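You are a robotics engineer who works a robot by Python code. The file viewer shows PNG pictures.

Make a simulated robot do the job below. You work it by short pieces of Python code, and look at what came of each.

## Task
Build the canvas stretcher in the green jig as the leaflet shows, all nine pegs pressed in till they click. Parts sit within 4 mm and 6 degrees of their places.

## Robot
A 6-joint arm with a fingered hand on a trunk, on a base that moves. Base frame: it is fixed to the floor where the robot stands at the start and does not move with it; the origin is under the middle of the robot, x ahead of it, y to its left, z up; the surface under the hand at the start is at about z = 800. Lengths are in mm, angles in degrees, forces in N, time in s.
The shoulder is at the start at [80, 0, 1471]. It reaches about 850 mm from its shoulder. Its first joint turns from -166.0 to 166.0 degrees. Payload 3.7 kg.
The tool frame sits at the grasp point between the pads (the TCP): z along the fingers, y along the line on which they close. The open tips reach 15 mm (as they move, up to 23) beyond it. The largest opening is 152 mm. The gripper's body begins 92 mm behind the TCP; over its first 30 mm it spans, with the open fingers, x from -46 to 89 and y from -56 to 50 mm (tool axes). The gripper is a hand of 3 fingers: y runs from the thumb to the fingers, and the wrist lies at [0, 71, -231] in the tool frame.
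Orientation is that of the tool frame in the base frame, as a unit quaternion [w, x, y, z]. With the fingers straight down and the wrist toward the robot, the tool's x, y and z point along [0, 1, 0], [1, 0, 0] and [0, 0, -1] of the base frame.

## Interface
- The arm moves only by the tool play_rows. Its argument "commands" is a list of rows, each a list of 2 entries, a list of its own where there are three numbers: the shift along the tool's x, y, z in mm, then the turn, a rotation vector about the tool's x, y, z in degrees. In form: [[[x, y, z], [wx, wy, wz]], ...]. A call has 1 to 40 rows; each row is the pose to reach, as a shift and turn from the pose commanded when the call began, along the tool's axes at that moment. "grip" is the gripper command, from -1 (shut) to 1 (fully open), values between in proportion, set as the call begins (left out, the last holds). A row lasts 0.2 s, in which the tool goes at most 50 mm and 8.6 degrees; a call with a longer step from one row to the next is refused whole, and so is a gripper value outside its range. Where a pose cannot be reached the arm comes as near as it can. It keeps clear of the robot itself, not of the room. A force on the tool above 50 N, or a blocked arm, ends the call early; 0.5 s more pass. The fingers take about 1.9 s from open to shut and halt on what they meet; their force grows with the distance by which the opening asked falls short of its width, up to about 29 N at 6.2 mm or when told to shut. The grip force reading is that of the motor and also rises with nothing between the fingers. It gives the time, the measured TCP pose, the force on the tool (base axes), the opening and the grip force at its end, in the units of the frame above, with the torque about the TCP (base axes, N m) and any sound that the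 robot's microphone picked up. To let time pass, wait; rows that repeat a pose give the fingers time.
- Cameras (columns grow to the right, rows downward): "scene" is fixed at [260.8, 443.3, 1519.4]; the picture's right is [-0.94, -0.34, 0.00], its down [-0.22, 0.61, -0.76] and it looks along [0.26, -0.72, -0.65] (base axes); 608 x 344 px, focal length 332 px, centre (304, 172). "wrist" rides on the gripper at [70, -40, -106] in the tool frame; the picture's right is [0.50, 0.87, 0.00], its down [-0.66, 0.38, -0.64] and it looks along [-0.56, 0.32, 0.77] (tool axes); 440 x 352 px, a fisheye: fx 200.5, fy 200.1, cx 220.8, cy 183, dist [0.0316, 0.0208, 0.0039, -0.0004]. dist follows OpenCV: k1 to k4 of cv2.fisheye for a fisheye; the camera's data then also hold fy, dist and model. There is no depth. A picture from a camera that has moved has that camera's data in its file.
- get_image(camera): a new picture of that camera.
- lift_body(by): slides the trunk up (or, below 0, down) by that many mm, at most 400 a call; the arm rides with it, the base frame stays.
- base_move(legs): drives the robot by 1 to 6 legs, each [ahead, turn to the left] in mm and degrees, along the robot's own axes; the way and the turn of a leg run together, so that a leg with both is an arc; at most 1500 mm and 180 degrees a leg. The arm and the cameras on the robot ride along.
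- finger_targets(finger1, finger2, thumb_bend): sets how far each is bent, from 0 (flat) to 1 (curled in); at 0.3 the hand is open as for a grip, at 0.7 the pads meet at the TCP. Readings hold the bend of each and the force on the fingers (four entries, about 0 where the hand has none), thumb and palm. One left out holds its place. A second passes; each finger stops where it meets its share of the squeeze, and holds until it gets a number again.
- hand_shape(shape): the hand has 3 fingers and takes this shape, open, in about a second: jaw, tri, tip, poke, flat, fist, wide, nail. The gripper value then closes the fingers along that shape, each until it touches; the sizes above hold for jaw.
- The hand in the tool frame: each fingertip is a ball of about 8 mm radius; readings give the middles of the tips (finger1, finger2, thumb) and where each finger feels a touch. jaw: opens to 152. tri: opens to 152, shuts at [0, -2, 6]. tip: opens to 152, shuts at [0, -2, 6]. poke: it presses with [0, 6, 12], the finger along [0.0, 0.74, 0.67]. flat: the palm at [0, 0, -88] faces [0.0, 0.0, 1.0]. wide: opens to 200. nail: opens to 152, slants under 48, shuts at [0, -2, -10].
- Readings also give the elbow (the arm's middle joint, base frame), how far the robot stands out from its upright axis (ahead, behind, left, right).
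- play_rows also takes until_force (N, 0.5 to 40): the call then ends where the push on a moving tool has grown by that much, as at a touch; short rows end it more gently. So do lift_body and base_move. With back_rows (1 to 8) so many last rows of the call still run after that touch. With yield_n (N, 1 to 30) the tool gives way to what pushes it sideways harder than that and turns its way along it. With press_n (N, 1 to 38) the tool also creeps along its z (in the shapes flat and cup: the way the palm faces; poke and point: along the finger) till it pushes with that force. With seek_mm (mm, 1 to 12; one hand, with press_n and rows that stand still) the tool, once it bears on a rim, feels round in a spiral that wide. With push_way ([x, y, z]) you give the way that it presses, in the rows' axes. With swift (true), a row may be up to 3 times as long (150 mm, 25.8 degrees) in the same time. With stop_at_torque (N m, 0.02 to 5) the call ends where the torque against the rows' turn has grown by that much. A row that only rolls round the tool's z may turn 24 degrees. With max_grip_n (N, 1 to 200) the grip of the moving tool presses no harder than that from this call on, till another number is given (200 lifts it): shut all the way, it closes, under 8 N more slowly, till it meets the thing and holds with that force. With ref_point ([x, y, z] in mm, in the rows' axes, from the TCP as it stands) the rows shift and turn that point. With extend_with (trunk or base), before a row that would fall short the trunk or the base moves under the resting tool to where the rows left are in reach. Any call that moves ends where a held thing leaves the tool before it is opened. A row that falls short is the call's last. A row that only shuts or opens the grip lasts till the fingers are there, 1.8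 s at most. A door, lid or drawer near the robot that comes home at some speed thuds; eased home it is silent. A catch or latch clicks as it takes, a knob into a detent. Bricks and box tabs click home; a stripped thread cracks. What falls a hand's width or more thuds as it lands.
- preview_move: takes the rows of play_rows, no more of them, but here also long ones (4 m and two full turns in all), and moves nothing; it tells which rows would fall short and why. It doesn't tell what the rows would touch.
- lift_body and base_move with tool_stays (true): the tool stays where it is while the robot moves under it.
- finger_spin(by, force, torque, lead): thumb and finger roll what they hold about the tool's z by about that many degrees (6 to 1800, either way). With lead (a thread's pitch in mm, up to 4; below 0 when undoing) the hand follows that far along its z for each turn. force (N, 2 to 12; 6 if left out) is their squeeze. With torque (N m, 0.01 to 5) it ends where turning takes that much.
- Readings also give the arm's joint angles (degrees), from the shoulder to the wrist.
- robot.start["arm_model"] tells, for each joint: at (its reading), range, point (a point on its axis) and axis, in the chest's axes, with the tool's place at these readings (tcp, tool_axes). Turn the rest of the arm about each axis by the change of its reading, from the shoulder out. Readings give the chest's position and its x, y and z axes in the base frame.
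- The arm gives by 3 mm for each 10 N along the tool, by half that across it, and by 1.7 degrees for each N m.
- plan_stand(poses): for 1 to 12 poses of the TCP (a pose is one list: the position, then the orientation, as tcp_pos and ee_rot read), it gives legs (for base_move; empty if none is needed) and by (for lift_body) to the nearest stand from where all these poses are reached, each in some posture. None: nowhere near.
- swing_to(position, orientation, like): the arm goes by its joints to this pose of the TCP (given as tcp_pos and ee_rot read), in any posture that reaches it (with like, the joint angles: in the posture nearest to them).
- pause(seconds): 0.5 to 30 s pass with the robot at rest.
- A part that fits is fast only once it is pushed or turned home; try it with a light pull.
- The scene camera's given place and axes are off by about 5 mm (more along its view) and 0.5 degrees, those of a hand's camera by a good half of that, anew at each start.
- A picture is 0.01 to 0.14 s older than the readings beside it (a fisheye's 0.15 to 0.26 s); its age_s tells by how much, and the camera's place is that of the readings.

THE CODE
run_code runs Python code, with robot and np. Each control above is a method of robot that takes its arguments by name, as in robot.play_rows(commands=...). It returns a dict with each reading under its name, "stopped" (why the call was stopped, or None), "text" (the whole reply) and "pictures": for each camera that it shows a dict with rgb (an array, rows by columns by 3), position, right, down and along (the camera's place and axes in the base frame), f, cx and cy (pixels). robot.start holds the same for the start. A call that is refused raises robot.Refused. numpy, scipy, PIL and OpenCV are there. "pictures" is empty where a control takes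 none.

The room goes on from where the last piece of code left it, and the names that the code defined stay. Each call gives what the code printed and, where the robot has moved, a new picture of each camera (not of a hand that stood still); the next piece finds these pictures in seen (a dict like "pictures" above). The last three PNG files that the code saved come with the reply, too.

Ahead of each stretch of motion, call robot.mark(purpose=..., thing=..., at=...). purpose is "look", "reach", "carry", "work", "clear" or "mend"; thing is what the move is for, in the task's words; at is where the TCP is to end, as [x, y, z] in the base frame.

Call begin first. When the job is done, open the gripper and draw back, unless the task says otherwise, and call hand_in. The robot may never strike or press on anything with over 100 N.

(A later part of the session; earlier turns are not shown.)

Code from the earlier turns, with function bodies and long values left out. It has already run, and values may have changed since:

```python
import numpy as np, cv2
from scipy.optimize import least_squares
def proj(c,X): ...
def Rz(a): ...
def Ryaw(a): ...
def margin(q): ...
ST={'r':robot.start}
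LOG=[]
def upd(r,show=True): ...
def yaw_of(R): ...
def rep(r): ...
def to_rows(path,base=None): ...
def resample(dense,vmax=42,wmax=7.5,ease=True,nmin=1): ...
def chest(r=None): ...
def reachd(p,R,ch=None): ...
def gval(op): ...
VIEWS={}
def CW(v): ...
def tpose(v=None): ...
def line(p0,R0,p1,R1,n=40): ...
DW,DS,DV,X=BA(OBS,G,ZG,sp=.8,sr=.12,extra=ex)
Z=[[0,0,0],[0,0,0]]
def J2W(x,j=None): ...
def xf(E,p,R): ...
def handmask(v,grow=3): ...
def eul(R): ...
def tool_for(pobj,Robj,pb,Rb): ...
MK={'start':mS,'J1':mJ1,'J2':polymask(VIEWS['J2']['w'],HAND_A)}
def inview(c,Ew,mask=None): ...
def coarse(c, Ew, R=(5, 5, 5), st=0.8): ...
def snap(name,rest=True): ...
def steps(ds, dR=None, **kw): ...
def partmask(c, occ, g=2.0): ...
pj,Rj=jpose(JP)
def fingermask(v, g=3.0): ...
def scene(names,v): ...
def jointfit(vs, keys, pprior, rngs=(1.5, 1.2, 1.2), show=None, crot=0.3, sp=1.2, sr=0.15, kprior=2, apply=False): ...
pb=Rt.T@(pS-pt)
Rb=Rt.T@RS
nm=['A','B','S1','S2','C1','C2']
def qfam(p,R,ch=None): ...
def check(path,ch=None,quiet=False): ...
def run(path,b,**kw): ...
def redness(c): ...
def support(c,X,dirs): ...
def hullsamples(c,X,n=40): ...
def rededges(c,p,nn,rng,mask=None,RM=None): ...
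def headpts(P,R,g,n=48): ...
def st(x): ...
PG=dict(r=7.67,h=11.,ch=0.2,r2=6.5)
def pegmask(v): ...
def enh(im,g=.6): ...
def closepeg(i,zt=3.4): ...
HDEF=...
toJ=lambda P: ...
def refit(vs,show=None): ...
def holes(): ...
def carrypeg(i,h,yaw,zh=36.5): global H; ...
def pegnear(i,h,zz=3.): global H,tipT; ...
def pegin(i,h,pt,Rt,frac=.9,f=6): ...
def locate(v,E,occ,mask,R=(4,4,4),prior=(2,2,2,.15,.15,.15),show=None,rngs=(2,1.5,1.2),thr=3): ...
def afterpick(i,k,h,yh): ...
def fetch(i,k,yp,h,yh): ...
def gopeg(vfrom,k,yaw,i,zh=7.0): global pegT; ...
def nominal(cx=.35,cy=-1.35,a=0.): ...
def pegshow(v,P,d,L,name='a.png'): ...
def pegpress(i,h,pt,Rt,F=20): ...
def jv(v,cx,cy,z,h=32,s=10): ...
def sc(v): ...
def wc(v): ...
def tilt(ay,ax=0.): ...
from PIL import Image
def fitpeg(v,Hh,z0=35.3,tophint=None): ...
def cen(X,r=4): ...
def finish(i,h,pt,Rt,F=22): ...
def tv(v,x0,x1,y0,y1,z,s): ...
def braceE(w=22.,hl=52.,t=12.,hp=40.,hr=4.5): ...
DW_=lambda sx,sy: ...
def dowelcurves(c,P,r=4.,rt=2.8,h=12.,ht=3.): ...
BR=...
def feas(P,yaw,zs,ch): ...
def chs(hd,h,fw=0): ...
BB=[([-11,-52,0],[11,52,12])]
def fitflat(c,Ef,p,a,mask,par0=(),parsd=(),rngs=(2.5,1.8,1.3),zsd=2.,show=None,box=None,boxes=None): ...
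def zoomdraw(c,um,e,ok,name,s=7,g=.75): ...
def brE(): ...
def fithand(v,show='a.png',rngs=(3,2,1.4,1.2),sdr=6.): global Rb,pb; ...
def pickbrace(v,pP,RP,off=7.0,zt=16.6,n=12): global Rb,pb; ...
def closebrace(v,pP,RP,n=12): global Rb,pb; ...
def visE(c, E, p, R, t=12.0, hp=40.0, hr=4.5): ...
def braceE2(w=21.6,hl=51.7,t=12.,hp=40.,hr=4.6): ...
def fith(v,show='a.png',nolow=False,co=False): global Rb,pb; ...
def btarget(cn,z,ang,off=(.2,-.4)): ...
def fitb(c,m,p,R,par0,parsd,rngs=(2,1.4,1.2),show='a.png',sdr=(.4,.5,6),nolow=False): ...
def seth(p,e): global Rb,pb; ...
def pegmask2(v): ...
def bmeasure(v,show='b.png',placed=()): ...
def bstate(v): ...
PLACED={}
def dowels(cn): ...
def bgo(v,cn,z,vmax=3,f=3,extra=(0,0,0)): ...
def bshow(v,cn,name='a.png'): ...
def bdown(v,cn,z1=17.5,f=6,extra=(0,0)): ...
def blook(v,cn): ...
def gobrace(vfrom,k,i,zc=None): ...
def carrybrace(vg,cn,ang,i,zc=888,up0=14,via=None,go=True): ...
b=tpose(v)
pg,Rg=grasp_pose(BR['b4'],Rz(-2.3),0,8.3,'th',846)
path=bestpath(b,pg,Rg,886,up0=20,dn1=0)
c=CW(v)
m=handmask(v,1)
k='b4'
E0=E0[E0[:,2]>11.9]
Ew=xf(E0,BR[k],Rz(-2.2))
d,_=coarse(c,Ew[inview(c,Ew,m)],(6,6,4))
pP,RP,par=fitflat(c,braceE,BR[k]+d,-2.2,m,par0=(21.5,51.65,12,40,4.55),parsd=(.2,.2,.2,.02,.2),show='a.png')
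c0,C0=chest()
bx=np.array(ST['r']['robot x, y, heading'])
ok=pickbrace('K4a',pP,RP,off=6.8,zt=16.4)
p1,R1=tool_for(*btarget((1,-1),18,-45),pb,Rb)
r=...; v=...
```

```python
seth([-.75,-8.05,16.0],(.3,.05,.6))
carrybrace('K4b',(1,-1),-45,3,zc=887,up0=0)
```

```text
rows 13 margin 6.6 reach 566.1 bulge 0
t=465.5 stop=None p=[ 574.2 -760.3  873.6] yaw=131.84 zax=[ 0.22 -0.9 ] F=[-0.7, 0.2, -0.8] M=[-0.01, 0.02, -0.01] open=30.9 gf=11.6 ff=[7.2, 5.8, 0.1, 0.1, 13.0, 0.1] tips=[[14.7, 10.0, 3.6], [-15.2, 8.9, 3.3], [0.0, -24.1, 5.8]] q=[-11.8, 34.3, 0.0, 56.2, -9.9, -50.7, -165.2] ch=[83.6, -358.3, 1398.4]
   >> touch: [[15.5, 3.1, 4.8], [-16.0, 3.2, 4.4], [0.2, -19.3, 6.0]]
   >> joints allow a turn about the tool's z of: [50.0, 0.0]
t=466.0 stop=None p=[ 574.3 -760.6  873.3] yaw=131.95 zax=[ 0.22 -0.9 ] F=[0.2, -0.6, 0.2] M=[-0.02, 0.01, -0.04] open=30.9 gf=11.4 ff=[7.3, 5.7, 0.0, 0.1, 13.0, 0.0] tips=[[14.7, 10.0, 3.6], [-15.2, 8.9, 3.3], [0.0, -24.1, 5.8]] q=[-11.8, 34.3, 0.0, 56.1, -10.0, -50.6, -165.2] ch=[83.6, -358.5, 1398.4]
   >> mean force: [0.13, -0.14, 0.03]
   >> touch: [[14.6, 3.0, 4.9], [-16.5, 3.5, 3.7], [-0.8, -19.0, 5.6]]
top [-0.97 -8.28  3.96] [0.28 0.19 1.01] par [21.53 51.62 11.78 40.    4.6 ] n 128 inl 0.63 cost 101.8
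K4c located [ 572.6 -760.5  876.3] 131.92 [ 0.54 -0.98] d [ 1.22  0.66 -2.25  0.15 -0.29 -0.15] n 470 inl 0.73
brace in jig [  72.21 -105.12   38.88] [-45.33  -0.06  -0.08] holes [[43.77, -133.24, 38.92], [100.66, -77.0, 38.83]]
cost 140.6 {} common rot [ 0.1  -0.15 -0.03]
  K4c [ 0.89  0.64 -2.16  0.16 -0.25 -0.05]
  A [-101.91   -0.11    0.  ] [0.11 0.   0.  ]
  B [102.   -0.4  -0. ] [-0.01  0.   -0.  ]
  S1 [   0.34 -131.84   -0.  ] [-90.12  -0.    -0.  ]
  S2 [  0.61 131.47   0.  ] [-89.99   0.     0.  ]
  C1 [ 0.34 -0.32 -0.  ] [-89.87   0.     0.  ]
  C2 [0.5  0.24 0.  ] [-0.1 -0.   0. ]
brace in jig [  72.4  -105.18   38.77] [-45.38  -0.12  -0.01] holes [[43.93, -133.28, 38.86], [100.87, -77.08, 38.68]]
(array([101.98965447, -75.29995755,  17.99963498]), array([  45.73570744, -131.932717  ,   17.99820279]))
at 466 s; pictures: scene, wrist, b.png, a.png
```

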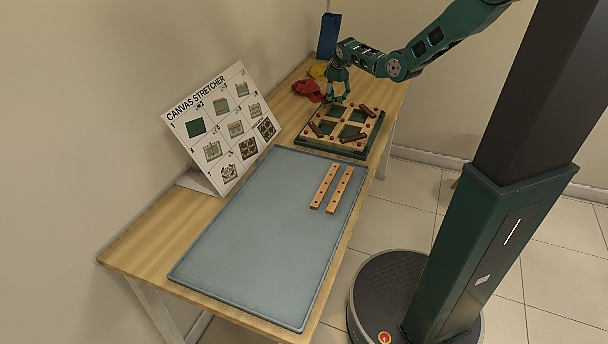

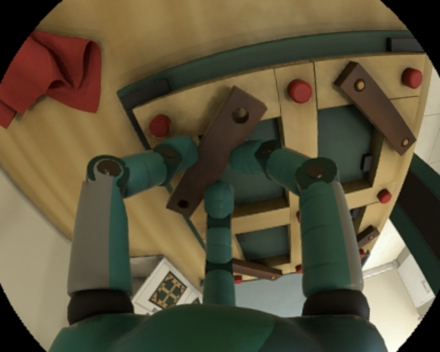

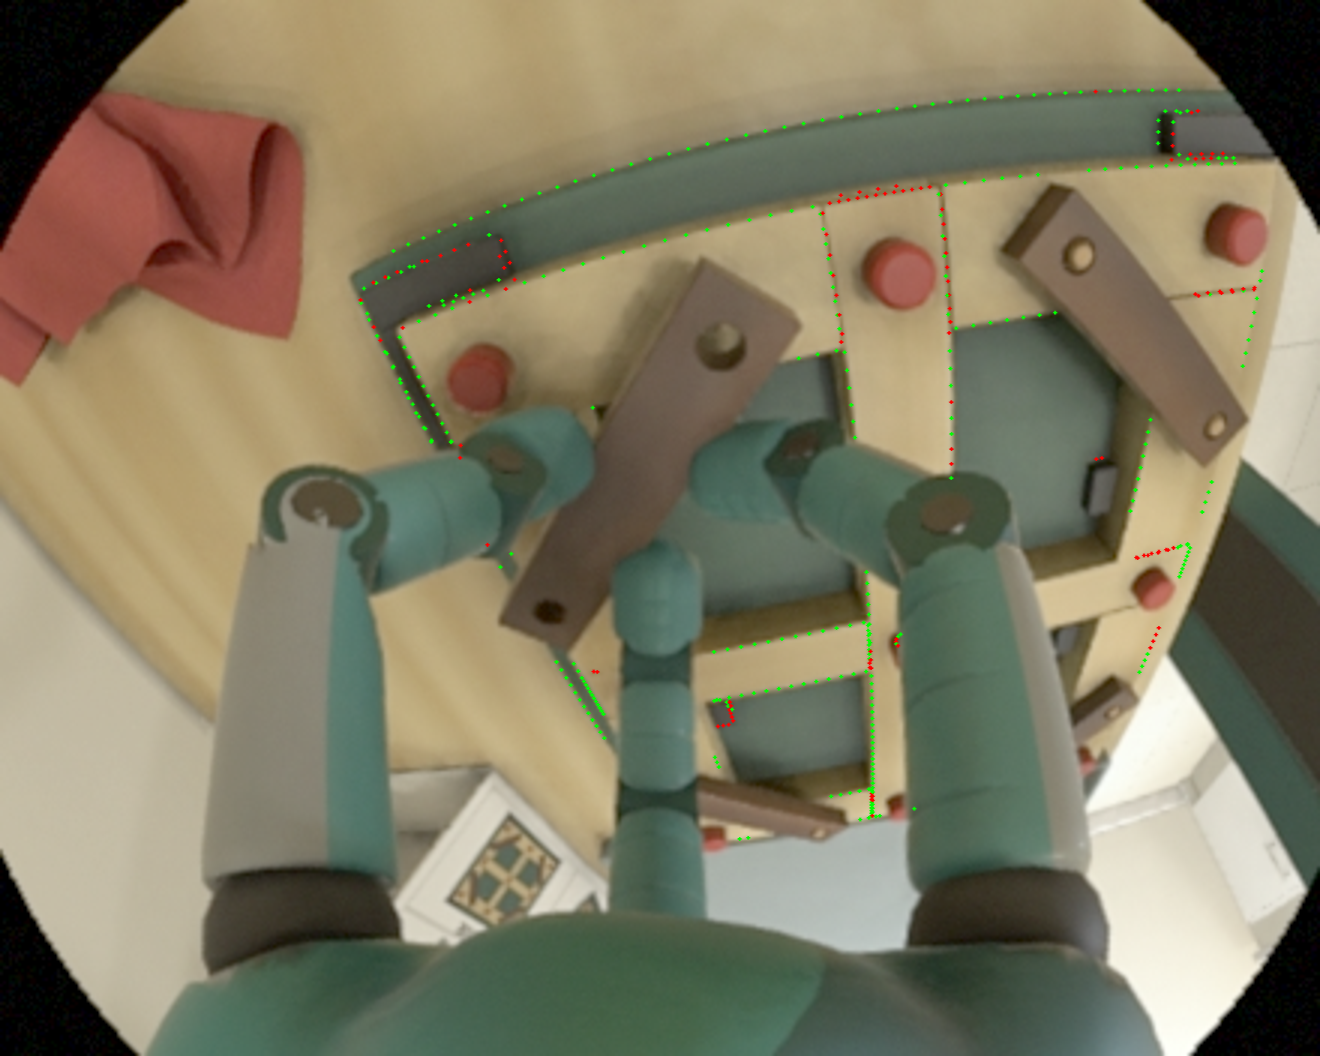

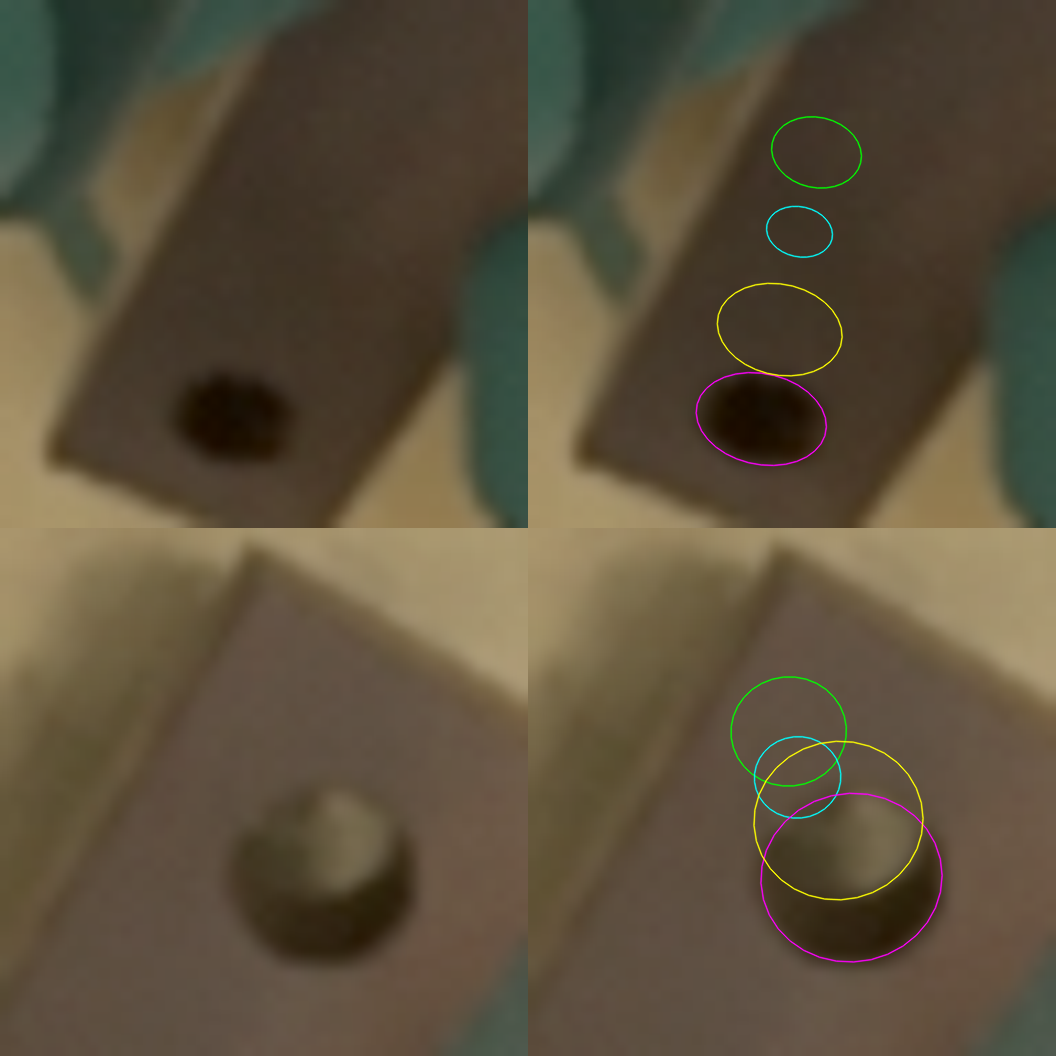

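```python
r=bgo('K4c',(1,-1),32)
v='K4d';snap(v);rep(ST['r']);DV[v]=np.zeros(6);fith(v,show=None);pt,Rt=bmeasure(v,show=None);bshow(v,(1,-1))
```

```text
target [  73.86 -103.62   18.  ] -44.81 shift [ 1.4  1.4 -6.8]
t=467.1 stop=None p=[ 575.7 -758.8  867.2] yaw=132.81 zax=[ 0.68 -0.47] F=[0.8, 0.3, -0.3] M=[0.01, -0.01, 0.02] open=31.0 gf=12.2 ff=[7.3, 5.8, 0.0, 0.0, 13.0, 0.0] tips=[[14.7, 10.0, 3.6], [-15.2, 8.9, 3.3], [0.0, -24.1, 5.8]] q=[-11.8, 34.5, 0.0, 54.2, -9.0, -48.8, -166.0] ch=[83.8, -358.7, 1398.4]
   >> touch: [[15.0, 3.3, 5.2], [-16.7, 2.6, 4.1], [0.0, -18.7, 6.2]]
   >> joints allow a turn about the tool's z of: [50.0, 0.0]
   cam-derived [ 575.7 -758.8  867.6] 132.82 [ 0.51 -0.35]
t=467.6 stop=None p=[ 575.7 -758.8  867.4] yaw=132.81 zax=[ 0.68 -0.47] F=[0.7, 0.7, 0.3] M=[-0.02, -0.01, 0.03] open=31.0 gf=12.2 ff=[7.1, 5.8, 0.0, 0.1, 13.0, 0.0] tips=[[14.7, 10.0, 3.6], [-15.2, 8.9, 3.3], [0.0, -24.1, 5.8]] q=[-11.8, 34.5, 0.0, 54.3, -9.0, -48.8, -166.0] ch=[83.6, -358.6, 1398.4]
   >> mean force: [0.1, 0.18, -0.07]
   >> touch: [[14.8, 3.0, 4.7], [-15.7, 2.8, 4.5], [-0.3, -18.8, 5.5]]
top [-0.9  -8.37  3.57] [0.42 0.21 1.43] par [21.5  51.48 11.83 40.    4.51] n 132 inl 0.68 cost 95.9
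K4d located [ 575.  -758.5  869.6] 132.71 [ 0.72 -0.52] d [ 1.24  1.57 -1.36  0.1  -0.24 -0.05] n 457 inl 0.78
brace in jig [  74.6  -102.77   32.6 ] [-44.4    0.37   0.55] holes [[46.62, -131.35, 32.34], [102.59, -74.19, 32.86]]
at 468 s; pictures: scene, wrist, a.png
```

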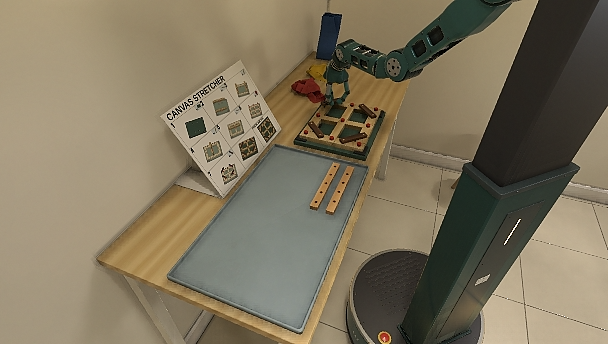

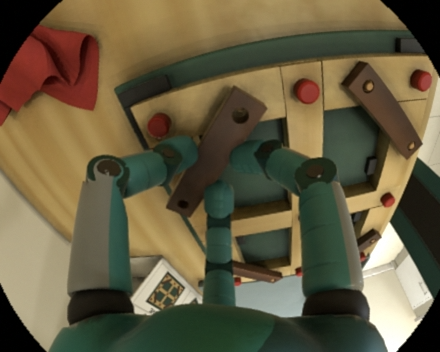

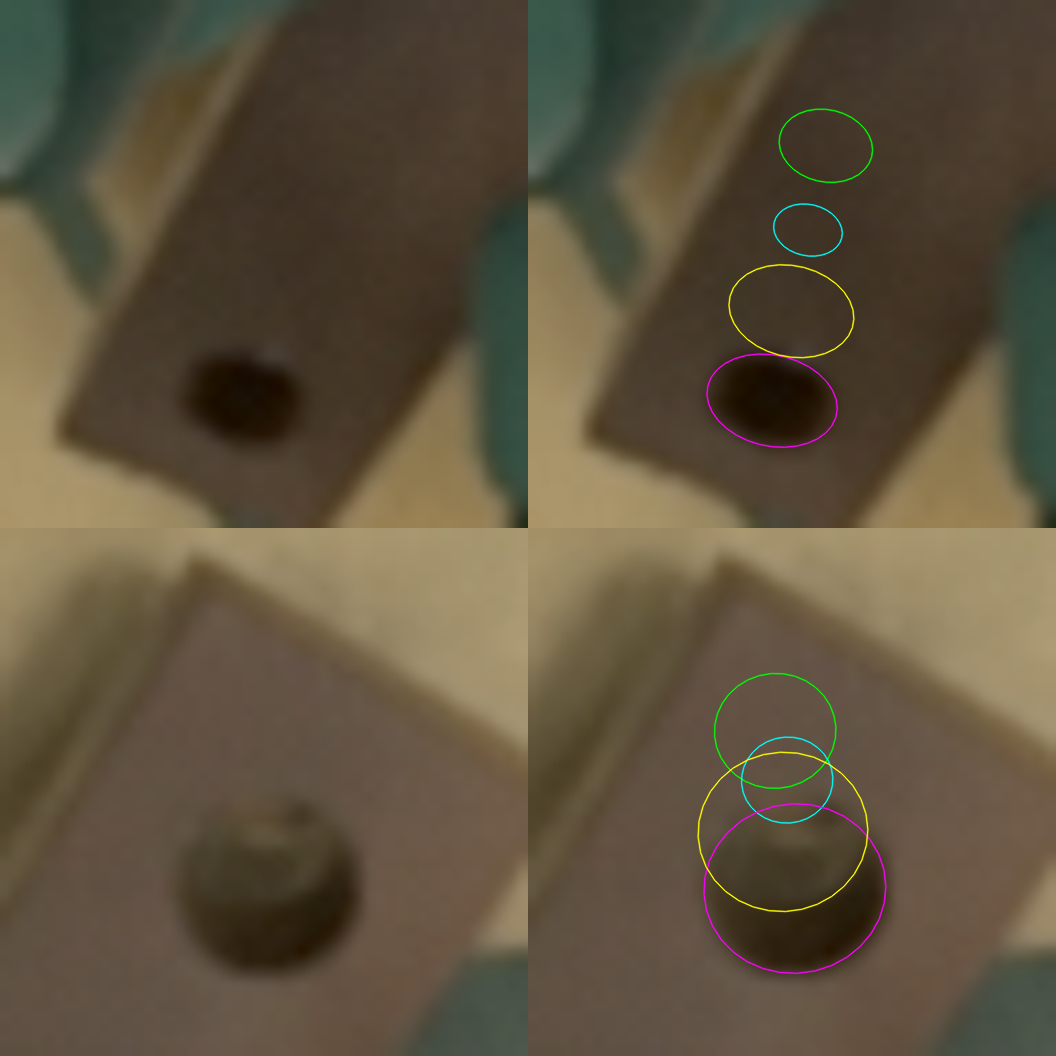

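```python
r=bdown('K4d',(1,-1),extra=(.1,.25))
pt,Rt=blook('K4e',(1,-1))
```

```text
t=469.7 stop=None p=[ 575.4 -760.2  853.9] yaw=132.81 zax=[ 0.78 -0.43] F=[-0.2, 0.7, 2.3] M=[-0.05, 0.0, 0.0] open=31.1 gf=12.1 ff=[7.7, 6.3, 0.0, 0.1, 13.8, 0.0] tips=[[14.7, 10.0, 3.6], [-15.2, 8.9, 3.3], [0.0, -24.1, 5.8]] q=[-11.6, 34.9, 0.0, 50.2, -9.4, -45.1, -165.4] ch=[83.3, -358.2, 1398.4]
   >> touch: [[14.8, 3.2, 3.5], [-15.8, 3.6, 3.6], [-0.1, -18.0, 5.9]]
   >> joints allow a turn about the tool's z of: [40.0, 0.0]
   cam-derived [ 575.  -758.5  853.1] 132.88 [ 0.73 -0.43]
t=470.2 stop=None p=[ 575.4 -760.1  853.9] yaw=132.81 zax=[ 0.72 -0.58] F=[0.7, -0.1, 2.1] M=[-0.04, 0.02, -0.01] open=31.2 gf=11.6 ff=[7.3, 6.3, 0.1, 0.1, 13.6, 0.0] tips=[[14.7, 10.0, 3.6], [-15.2, 8.9, 3.3], [0.0, -24.1, 5.8]] q=[-11.6, 34.9, 0.0, 50.3, -9.4, -45.1, -165.4] ch=[83.2, -358.3, 1398.4]
   >> mean force: [-0.38, 0.16, 2.21]
   >> touch: [[14.7, 2.8, 4.2], [-16.4, 2.7, 4.0], [1.1, -19.3, 5.7]]
top [-1.09 -8.22  3.73] [0.3  0.12 1.09] par [21.38 51.52 12.08 40.    4.78] n 127 inl 0.83 cost 57.0
K4e located [ 573.3 -758.9  854.9] 132.7 [ 0.85 -0.61] d [ 2.02  0.69 -2.06  0.1  -0.23  0.04] n 459 inl 0.71
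brace in jig [  73.   -103.1    17.76] [-44.52   0.32   0.06] holes [[44.95, -131.62, 17.54], [101.05, -74.58, 17.99]]
at 470 s; pictures: scene, wrist, a.png
```

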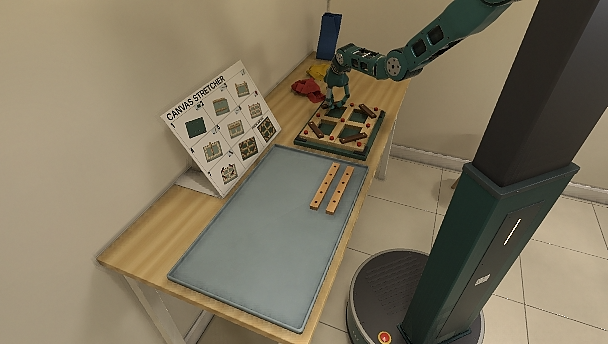

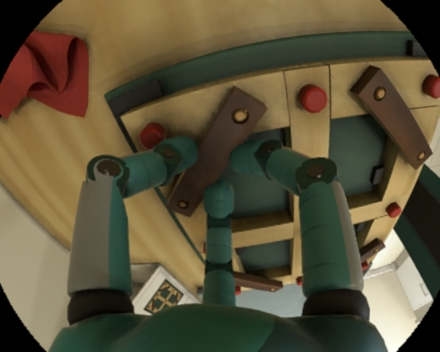

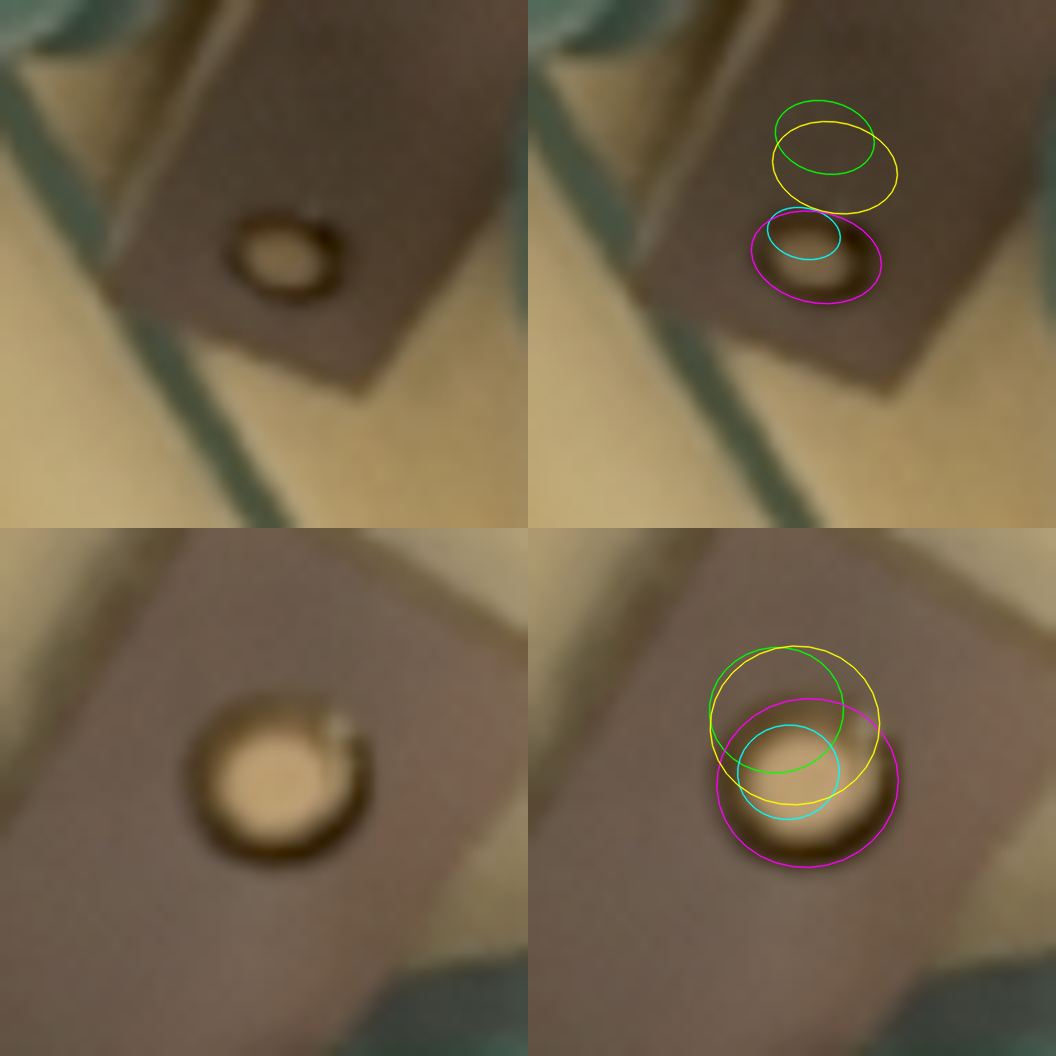

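```python
PLACED[(1,-1)]=(J2W([73.5,-103.3,18]),Rj@Rz(-45))
robot.mark(purpose='clear',thing='finished canvas stretcher',at=[520.,-690.,1010.])
r=upd(robot.play_rows(commands=[Z,[[0,0,-2.],[0,0,0]]],grip=gval(40)))
if max(r['finger forces'])<1.5:
    r=steps([[0,0,10],[0,0,28],[0,0,48]])
    v='K4f';snap(v,rest=False);DV[v]=np.zeros(6)
    Image.fromarray(cv2.resize(enh(VIEWS[v]['w']['rgb'],.8),None,fx=3,fy=3,interpolation=cv2.INTER_CUBIC)).save('a.png')
    b=tpose(v);path=resample(line(*b,np.array([520.,-690,1010]),Ryaw(122)),35,7);check(path);print(robot.preview_move(commands=to_rows(path,b))['text'])
```

```text
t=471.9 stop=None p=[ 573.  -758.6  853.7] yaw=132.81 zax=[ 0.68 -0.47] F=[0.2, 0.3, 0.2] M=[0.01, -0.01, -0.03] open=39.6 gf=0.1 ff=[0.0, 0.1, 0.1, 0.0, 0.0, 0.0] tips=[[21.3, 11.6, 5.1], [-20.6, 11.9, 5.0], [-0.7, -28.2, 6.6]] q=[-11.6, 34.7, 0.0, 51.0, -9.3, -45.7, -165.5] ch=[83.6, -358.6, 1398.4]
   >> joints allow a turn about the tool's z of: [50.0, 0.0]
t=473.0 stop=None p=[ 573.2 -761.   901.9] yaw=132.92 zax=[ 0.78 -0.43] F=[-0.1, 0.3, -0.2] M=[0.03, 0.02, -0.03] open=40.2 gf=0.0 ff=[0.0, 0.0, 0.1, 0.0, 0.0, 0.1] tips=[[24.4, 13.9, 6.5], [-23.3, 13.7, 5.2], [-0.3, -28.0, 5.8]] q=[-11.5, 33.6, 0.0, 63.7, -7.9, -57.1, -167.8] ch=[83.5, -358.5, 1398.4]
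   >> joints allow a turn about the tool's z of: [70.0, 0.0]
   cam-derived [ 574.8 -759.8  903.9] 132.95 [ 0.68 -0.4 ]
rows 6 min joint margin 5.3 max reach 540.7
every row is in reach
fingertips at the last pose, as now bent (base frame): [[493.0, -690.0, 1003.0], [533.0, -665.0, 1002.0], [535.0, -713.0, 1002.0]]
at 473 s; pictures: scene, wrist, a.png
```

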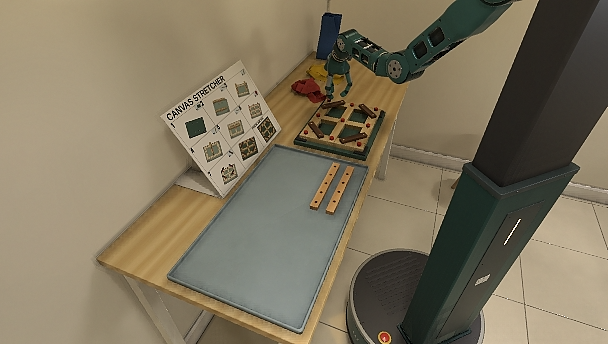

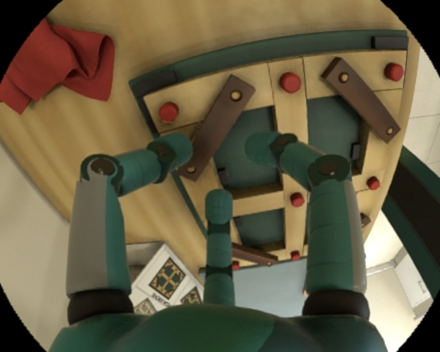

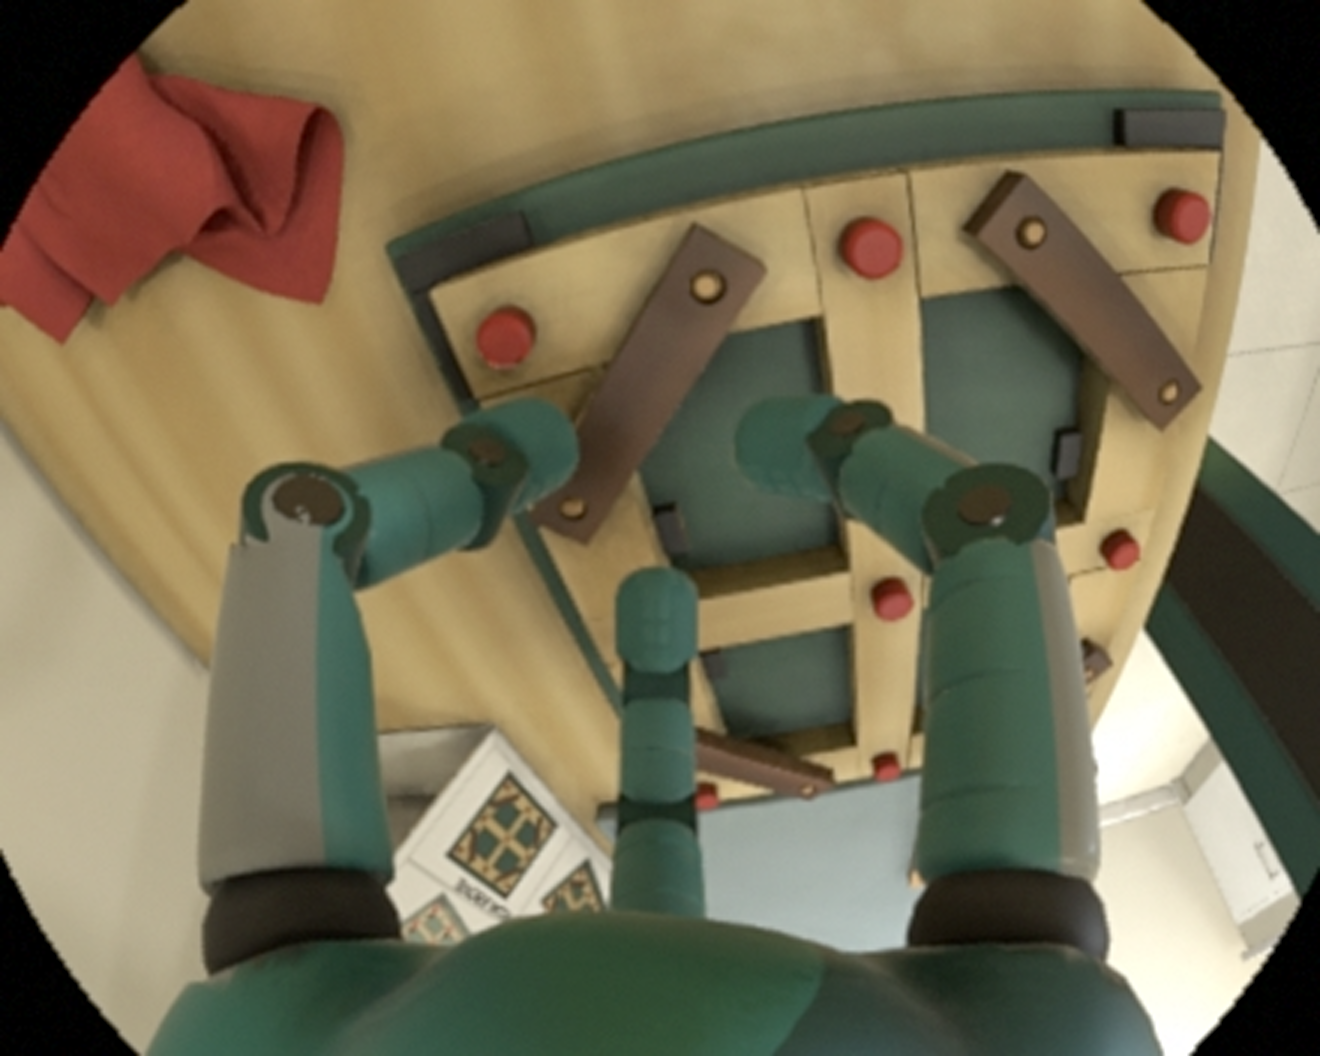

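```python
r=run(path,b,grip=1)
v='END';snap(v);rep(ST['r']);DV[v]=np.zeros(6)
Image.fromarray(cv2.resize(enh(VIEWS[v]['w']['rgb'],.8),None,fx=3,fy=3,interpolation=cv2.INTER_CUBIC)).save('a.png')
Image.fromarray(cv2.resize(enh(VIEWS[v]['s']['rgb'][85:170,285:395],.8),None,fx=10,fy=10,interpolation=cv2.INTER_CUBIC)).save('b.png')
s0=robot.start['pictures']['scene']['rgb'];Image.fromarray(np.vstack([cv2.resize(x[0:344,80:440],None,fx=2,fy=2) for x in (s0,VIEWS[v]['s']['rgb'])])).save('c.png')
```

```text
t=474.7 stop=None p=[ 519.8 -690.8 1009.2] yaw=121.80 zax=[-0.27 -0.31] F=[0.4, -0.2, -0.3] M=[0.01, -0.02, 0.0] open=150.6 gf=0.1 ff=[0.1, 0.0, 0.0, 0.0, 0.0, 0.1] tips=[[73.2, 41.6, 5.8], [-73.0, 42.3, 5.9], [-0.3, -84.2, 5.8]] q=[-17.0, 25.4, 0.0, 102.5, -17.1, -90.9, -159.5] ch=[83.6, -358.5, 1398.4]
   >> joints allow a turn about the tool's z of: [60.0, -10.0]
t=475.2 stop=None p=[ 520.6 -690.6 1007.7] yaw=121.91 zax=[-0.27 -0.31] F=[0.2, -0.3, 0.3] M=[-0.01, -0.02, -0.02] open=151.1 gf=0.0 ff=[0.0, 0.0, 0.0, 0.0, 0.0, 0.1] tips=[[73.2, 41.6, 5.8], [-73.0, 42.3, 5.9], [-0.4, -83.9, 5.7]] q=[-17.0, 25.4, 0.0, 102.4, -17.1, -90.9, -159.5] ch=[83.5, -358.5, 1398.4]
   >> mean force: [0.1, 0.1, 0.25]
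at 475 s; pictures: scene, wrist, a.png, b.png, c.png
```

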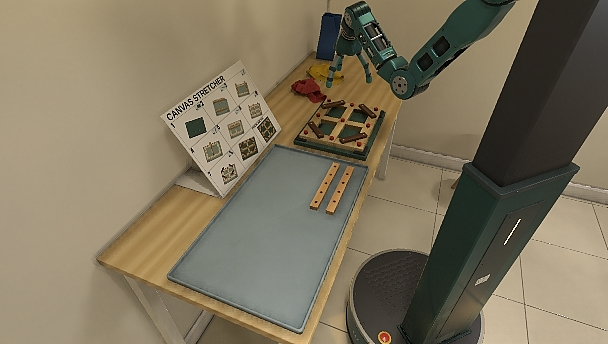

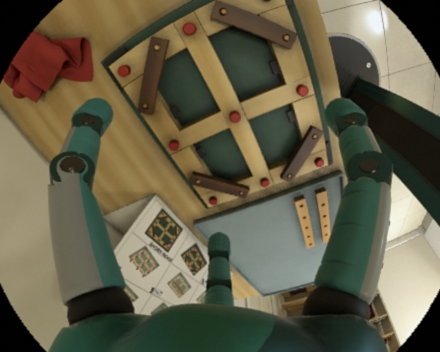

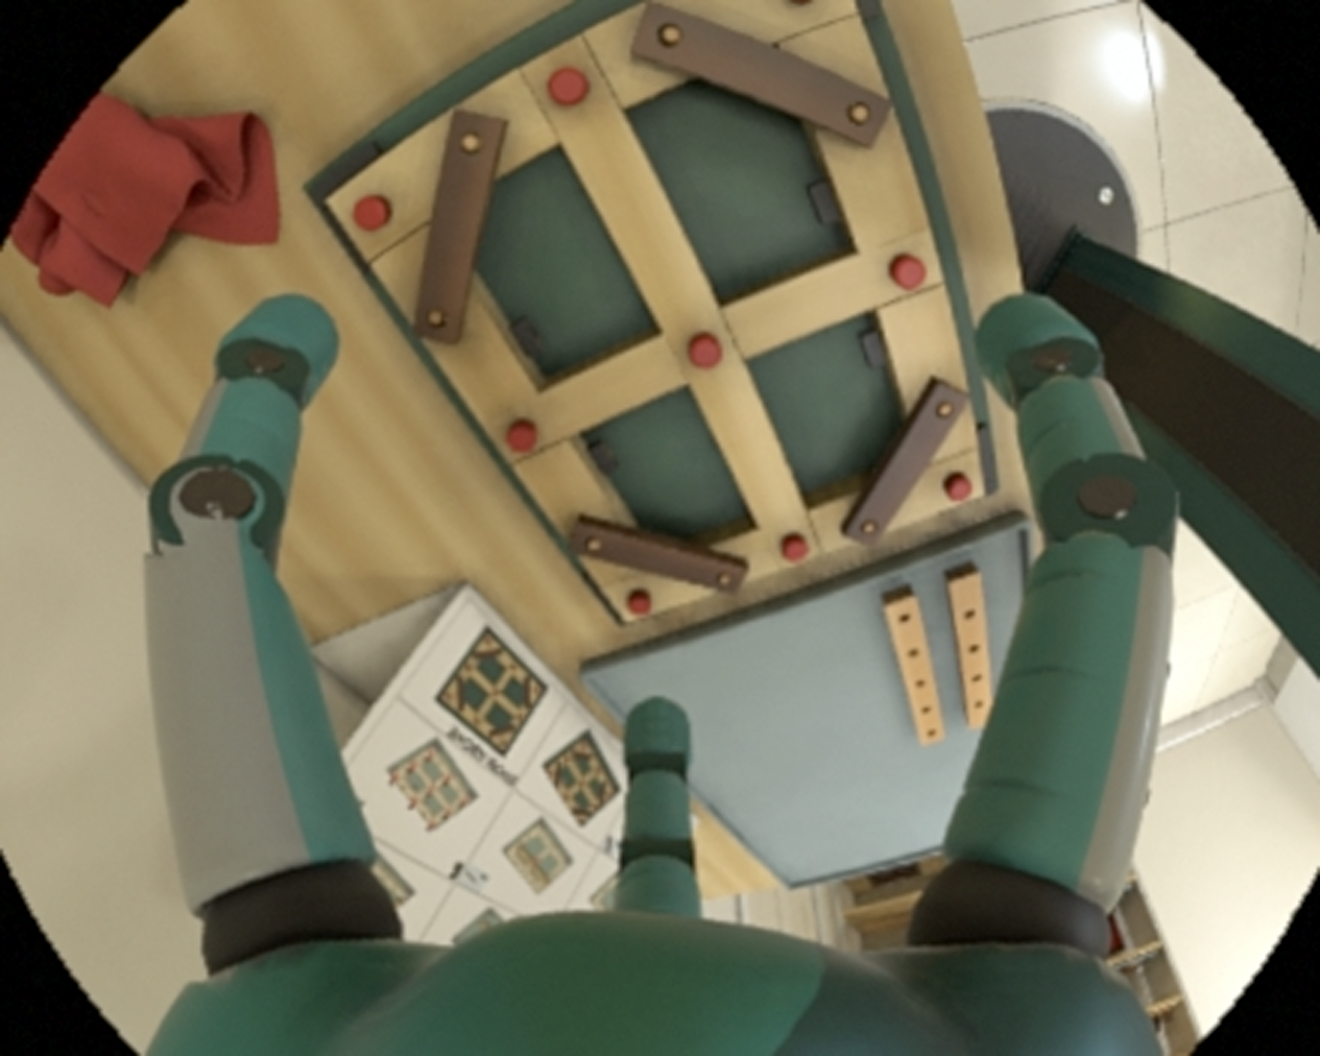

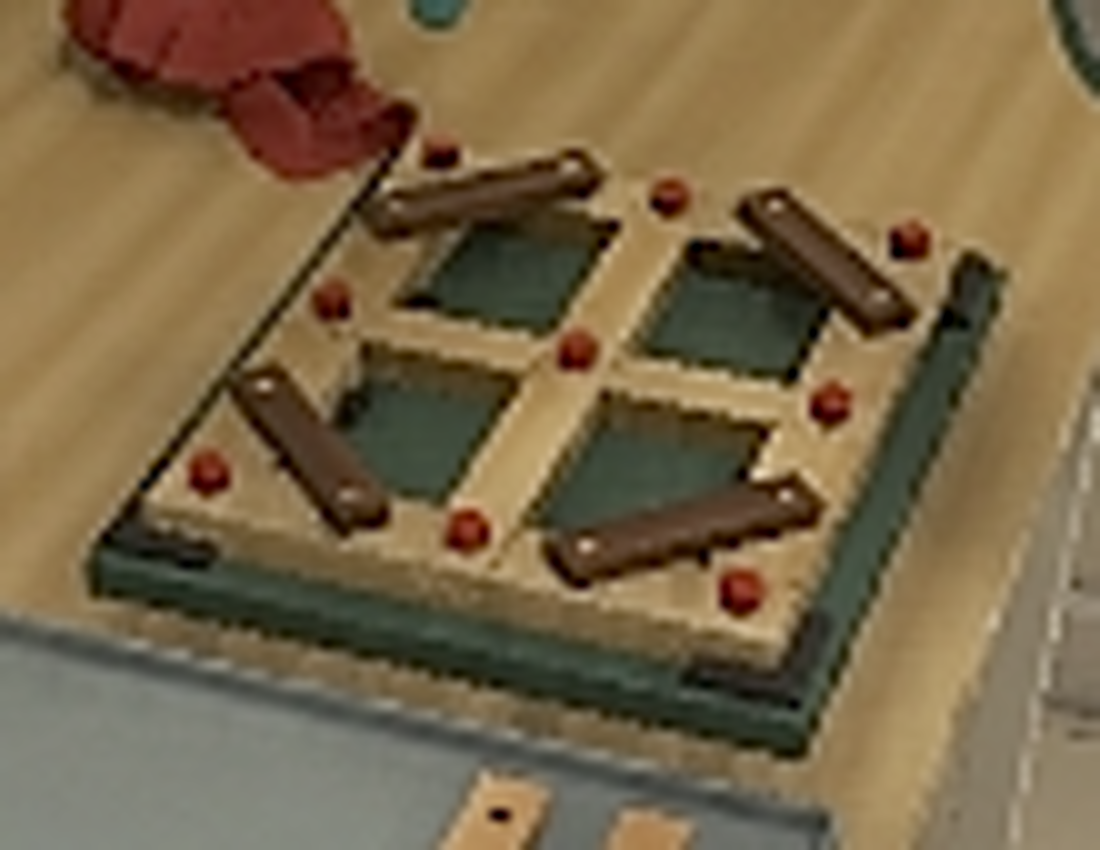

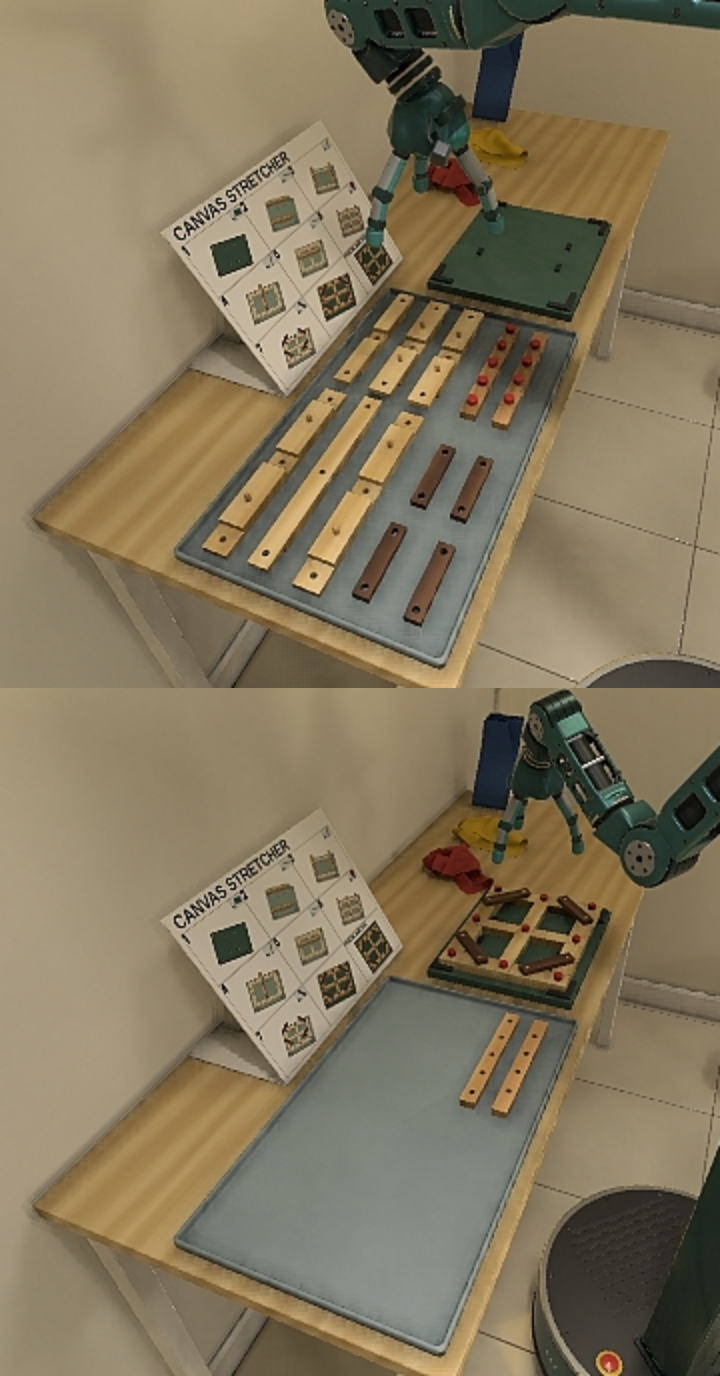

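```python
print('snaps',[(l['time'],l['heard']) for l in LOG if l.get('heard')])
nominal(.2,-.2)
vs=['END','K4f','K2f','K1f']
for v in vs:
    DV[v]=np.zeros(6);MK[v]=(handmask(v,2) if v=='END' else fingermask(v))&pegmask(v)&partmask(CW(v),[(*PLACED[k],BB) for k in PLACED],2.)
    locate(v,*scene(nm,v),MK[v],prior=(2,2,2,.25,.25,.25))
jointfit({v:nm for v in vs},[],{k:[1.5,1.5,1.,.3,.3,.5] for k in nm},rngs=(1.5,1.2),sp=2.5,sr=.25,apply=True)
c=CW('END');m=handmask('END',1)
for k,(p,R) in PLACED.items():
    p2,R2,_=fitflat(c,braceE,p,eul(R)[0],m,par0=(21.5,51.65,12,40,4.55),parsd=(.1,.1,.1,.02,.1),rngs=(2,1.5,1.2));print('  brace',k,np.round(toJ(p2),1),round(eul(Rj.T@R2)[0],1))
def pegfit(h):
    P0=J2W([102*h[0]+.2,131.5*h[1]-.2,28]);obs=[]
    for v in vs:
        c=CW(v);m=handmask(v,2);u=proj(c,P0)
        if not inview(c,np.r_[P0,0,0,1][None],m)[0]: continue
        p,nn=hullsamples(c,headpts(P0,np.eye(3),PG));uu,ok=rededges(c,p,nn,3,m,redness(c))
        if ok.sum()>28: obs.append((c,uu[ok],nn[ok]))
    f=lambda x:np.concatenate([(support(c,headpts(P0+x[:3],np.eye(3),PG),nn)-(u*nn).sum(1)+x[3])/.4 for c,u,nn in obs]+[x[:2]/.8,[x[2]/5,x[3]]])
    x=least_squares(f,np.zeros(4),loss='soft_l1').x;return np.round(toJ(P0+x[:3]),1),len(obs)
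for h in HDEF: print(h,*pegfit(h))
```

```text
snaps [(202.1, 'snap'), (220.1, 'snap'), (237.9, 'snap'), (256.3, 'snap'), (309.1, 'snap'), (329.4, 'snap'), (348.1, 'snap'), (367.1, 'snap'), (386.7, 'snap')]
END located [ 519.1 -689.  1009.8] 121.73 [-0.03 -0.37] d [ 3.18  0.9  -2.02  0.13 -0.44 -0.02] n 913 inl 0.70
K4f located [ 572.6 -758.7  901. ] 132.78 [ 0.99 -0.73] d [ 3.4  -0.96  2.53  0.22 -0.41 -0.13] n 628 inl 0.60
K2f located [ 441.1 -752.3  909. ] 42.12 [-0.74 -1.45] d [ 1.02  0.02 -2.36 -0.18 -0.33  0.04] n 530 inl 0.71
K1f located [ 435.9 -545.9  911.7] 133.82 [ 0.1 -0.4] d [ 0.33  0.87 -1.81 -0.12 -0.31 -0.07] n 402 inl 0.76
cost 721.6 {} common rot [-0.07 -0.36 -0.04]
  END [ 3.56  0.22 -2.01  0.04 -0.49 -0.04]
  K4f [ 3.99 -1.79  2.46  0.08 -0.55 -0.09]
  K2f [ 0.94 -0.34 -2.28 -0.25 -0.28  0.07]
  K1f [ 0.56  0.63 -1.99 -0.19 -0.33 -0.13]
  A [-101.7     0.02    0.05] [ 0.18 -0.09  0.07]
  B [101.15   0.16   1.16] [-0.01  0.19 -0.78]
  S1 [   0.16 -131.97   -0.91] [-90.06   0.25  -0.06]
  S2 [ -0.17 131.98  -0.13] [-89.81   0.24   0.61]
  C1 [ 0.41 -0.29 -0.29] [-89.99  -0.11   0.23]
  C2 [0.45 0.14 0.03] [-0.07 -0.02 -0.8 ]
flat [ 442.28 -551.13  836.72  -47.11   21.48   51.67   11.93   40.      4.54] n 150 inl 0.71
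  brace (-1, 1) [-73.5 103.8  15.1] -44.6
flat [ 434.61 -758.43  839.76 -137.67   21.5    51.68   11.99   40.      4.51] n 137 inl 0.60
  brace (-1, -1) [ -72.2 -103.6   18.2] -135.2
flat [ 588.21 -560.08  839.48 -137.56   21.49   51.69   11.93   40.      4.53] n 139 inl 0.64
  brace (1, 1) [ 72.7 101.1  17.9] -135.1
flat [ 578.19 -763.77  840.6   -46.97   21.49   51.69   11.98   40.      4.51] n 128 inl 0.77
  brace (1, -1) [  71.5 -102.8   19. ] -44.5
(0, 0) [-0.4 -0.4 27.3] 3
(0, 1) [ -0.5 131.4  29.3] 3
(0, -1) [  -0.5 -131.8   26.1] 2
(1, 0) [101.   -0.3  28.8] 2
(-1, 0) [-101.8   -0.2   28.1] 3
(1, 1) [101.3 131.7  29. ] 2
(-1, 1) [-102.1  131.    28.6] 2
(1, -1) [ 101.2 -131.3   27.2] 2
(-1, -1) [-101.4 -131.6   27. ] 2
at 475 s; pictures: none, as the robot has not moved
```

Request:
hand_in()

```text
Handed in.
```

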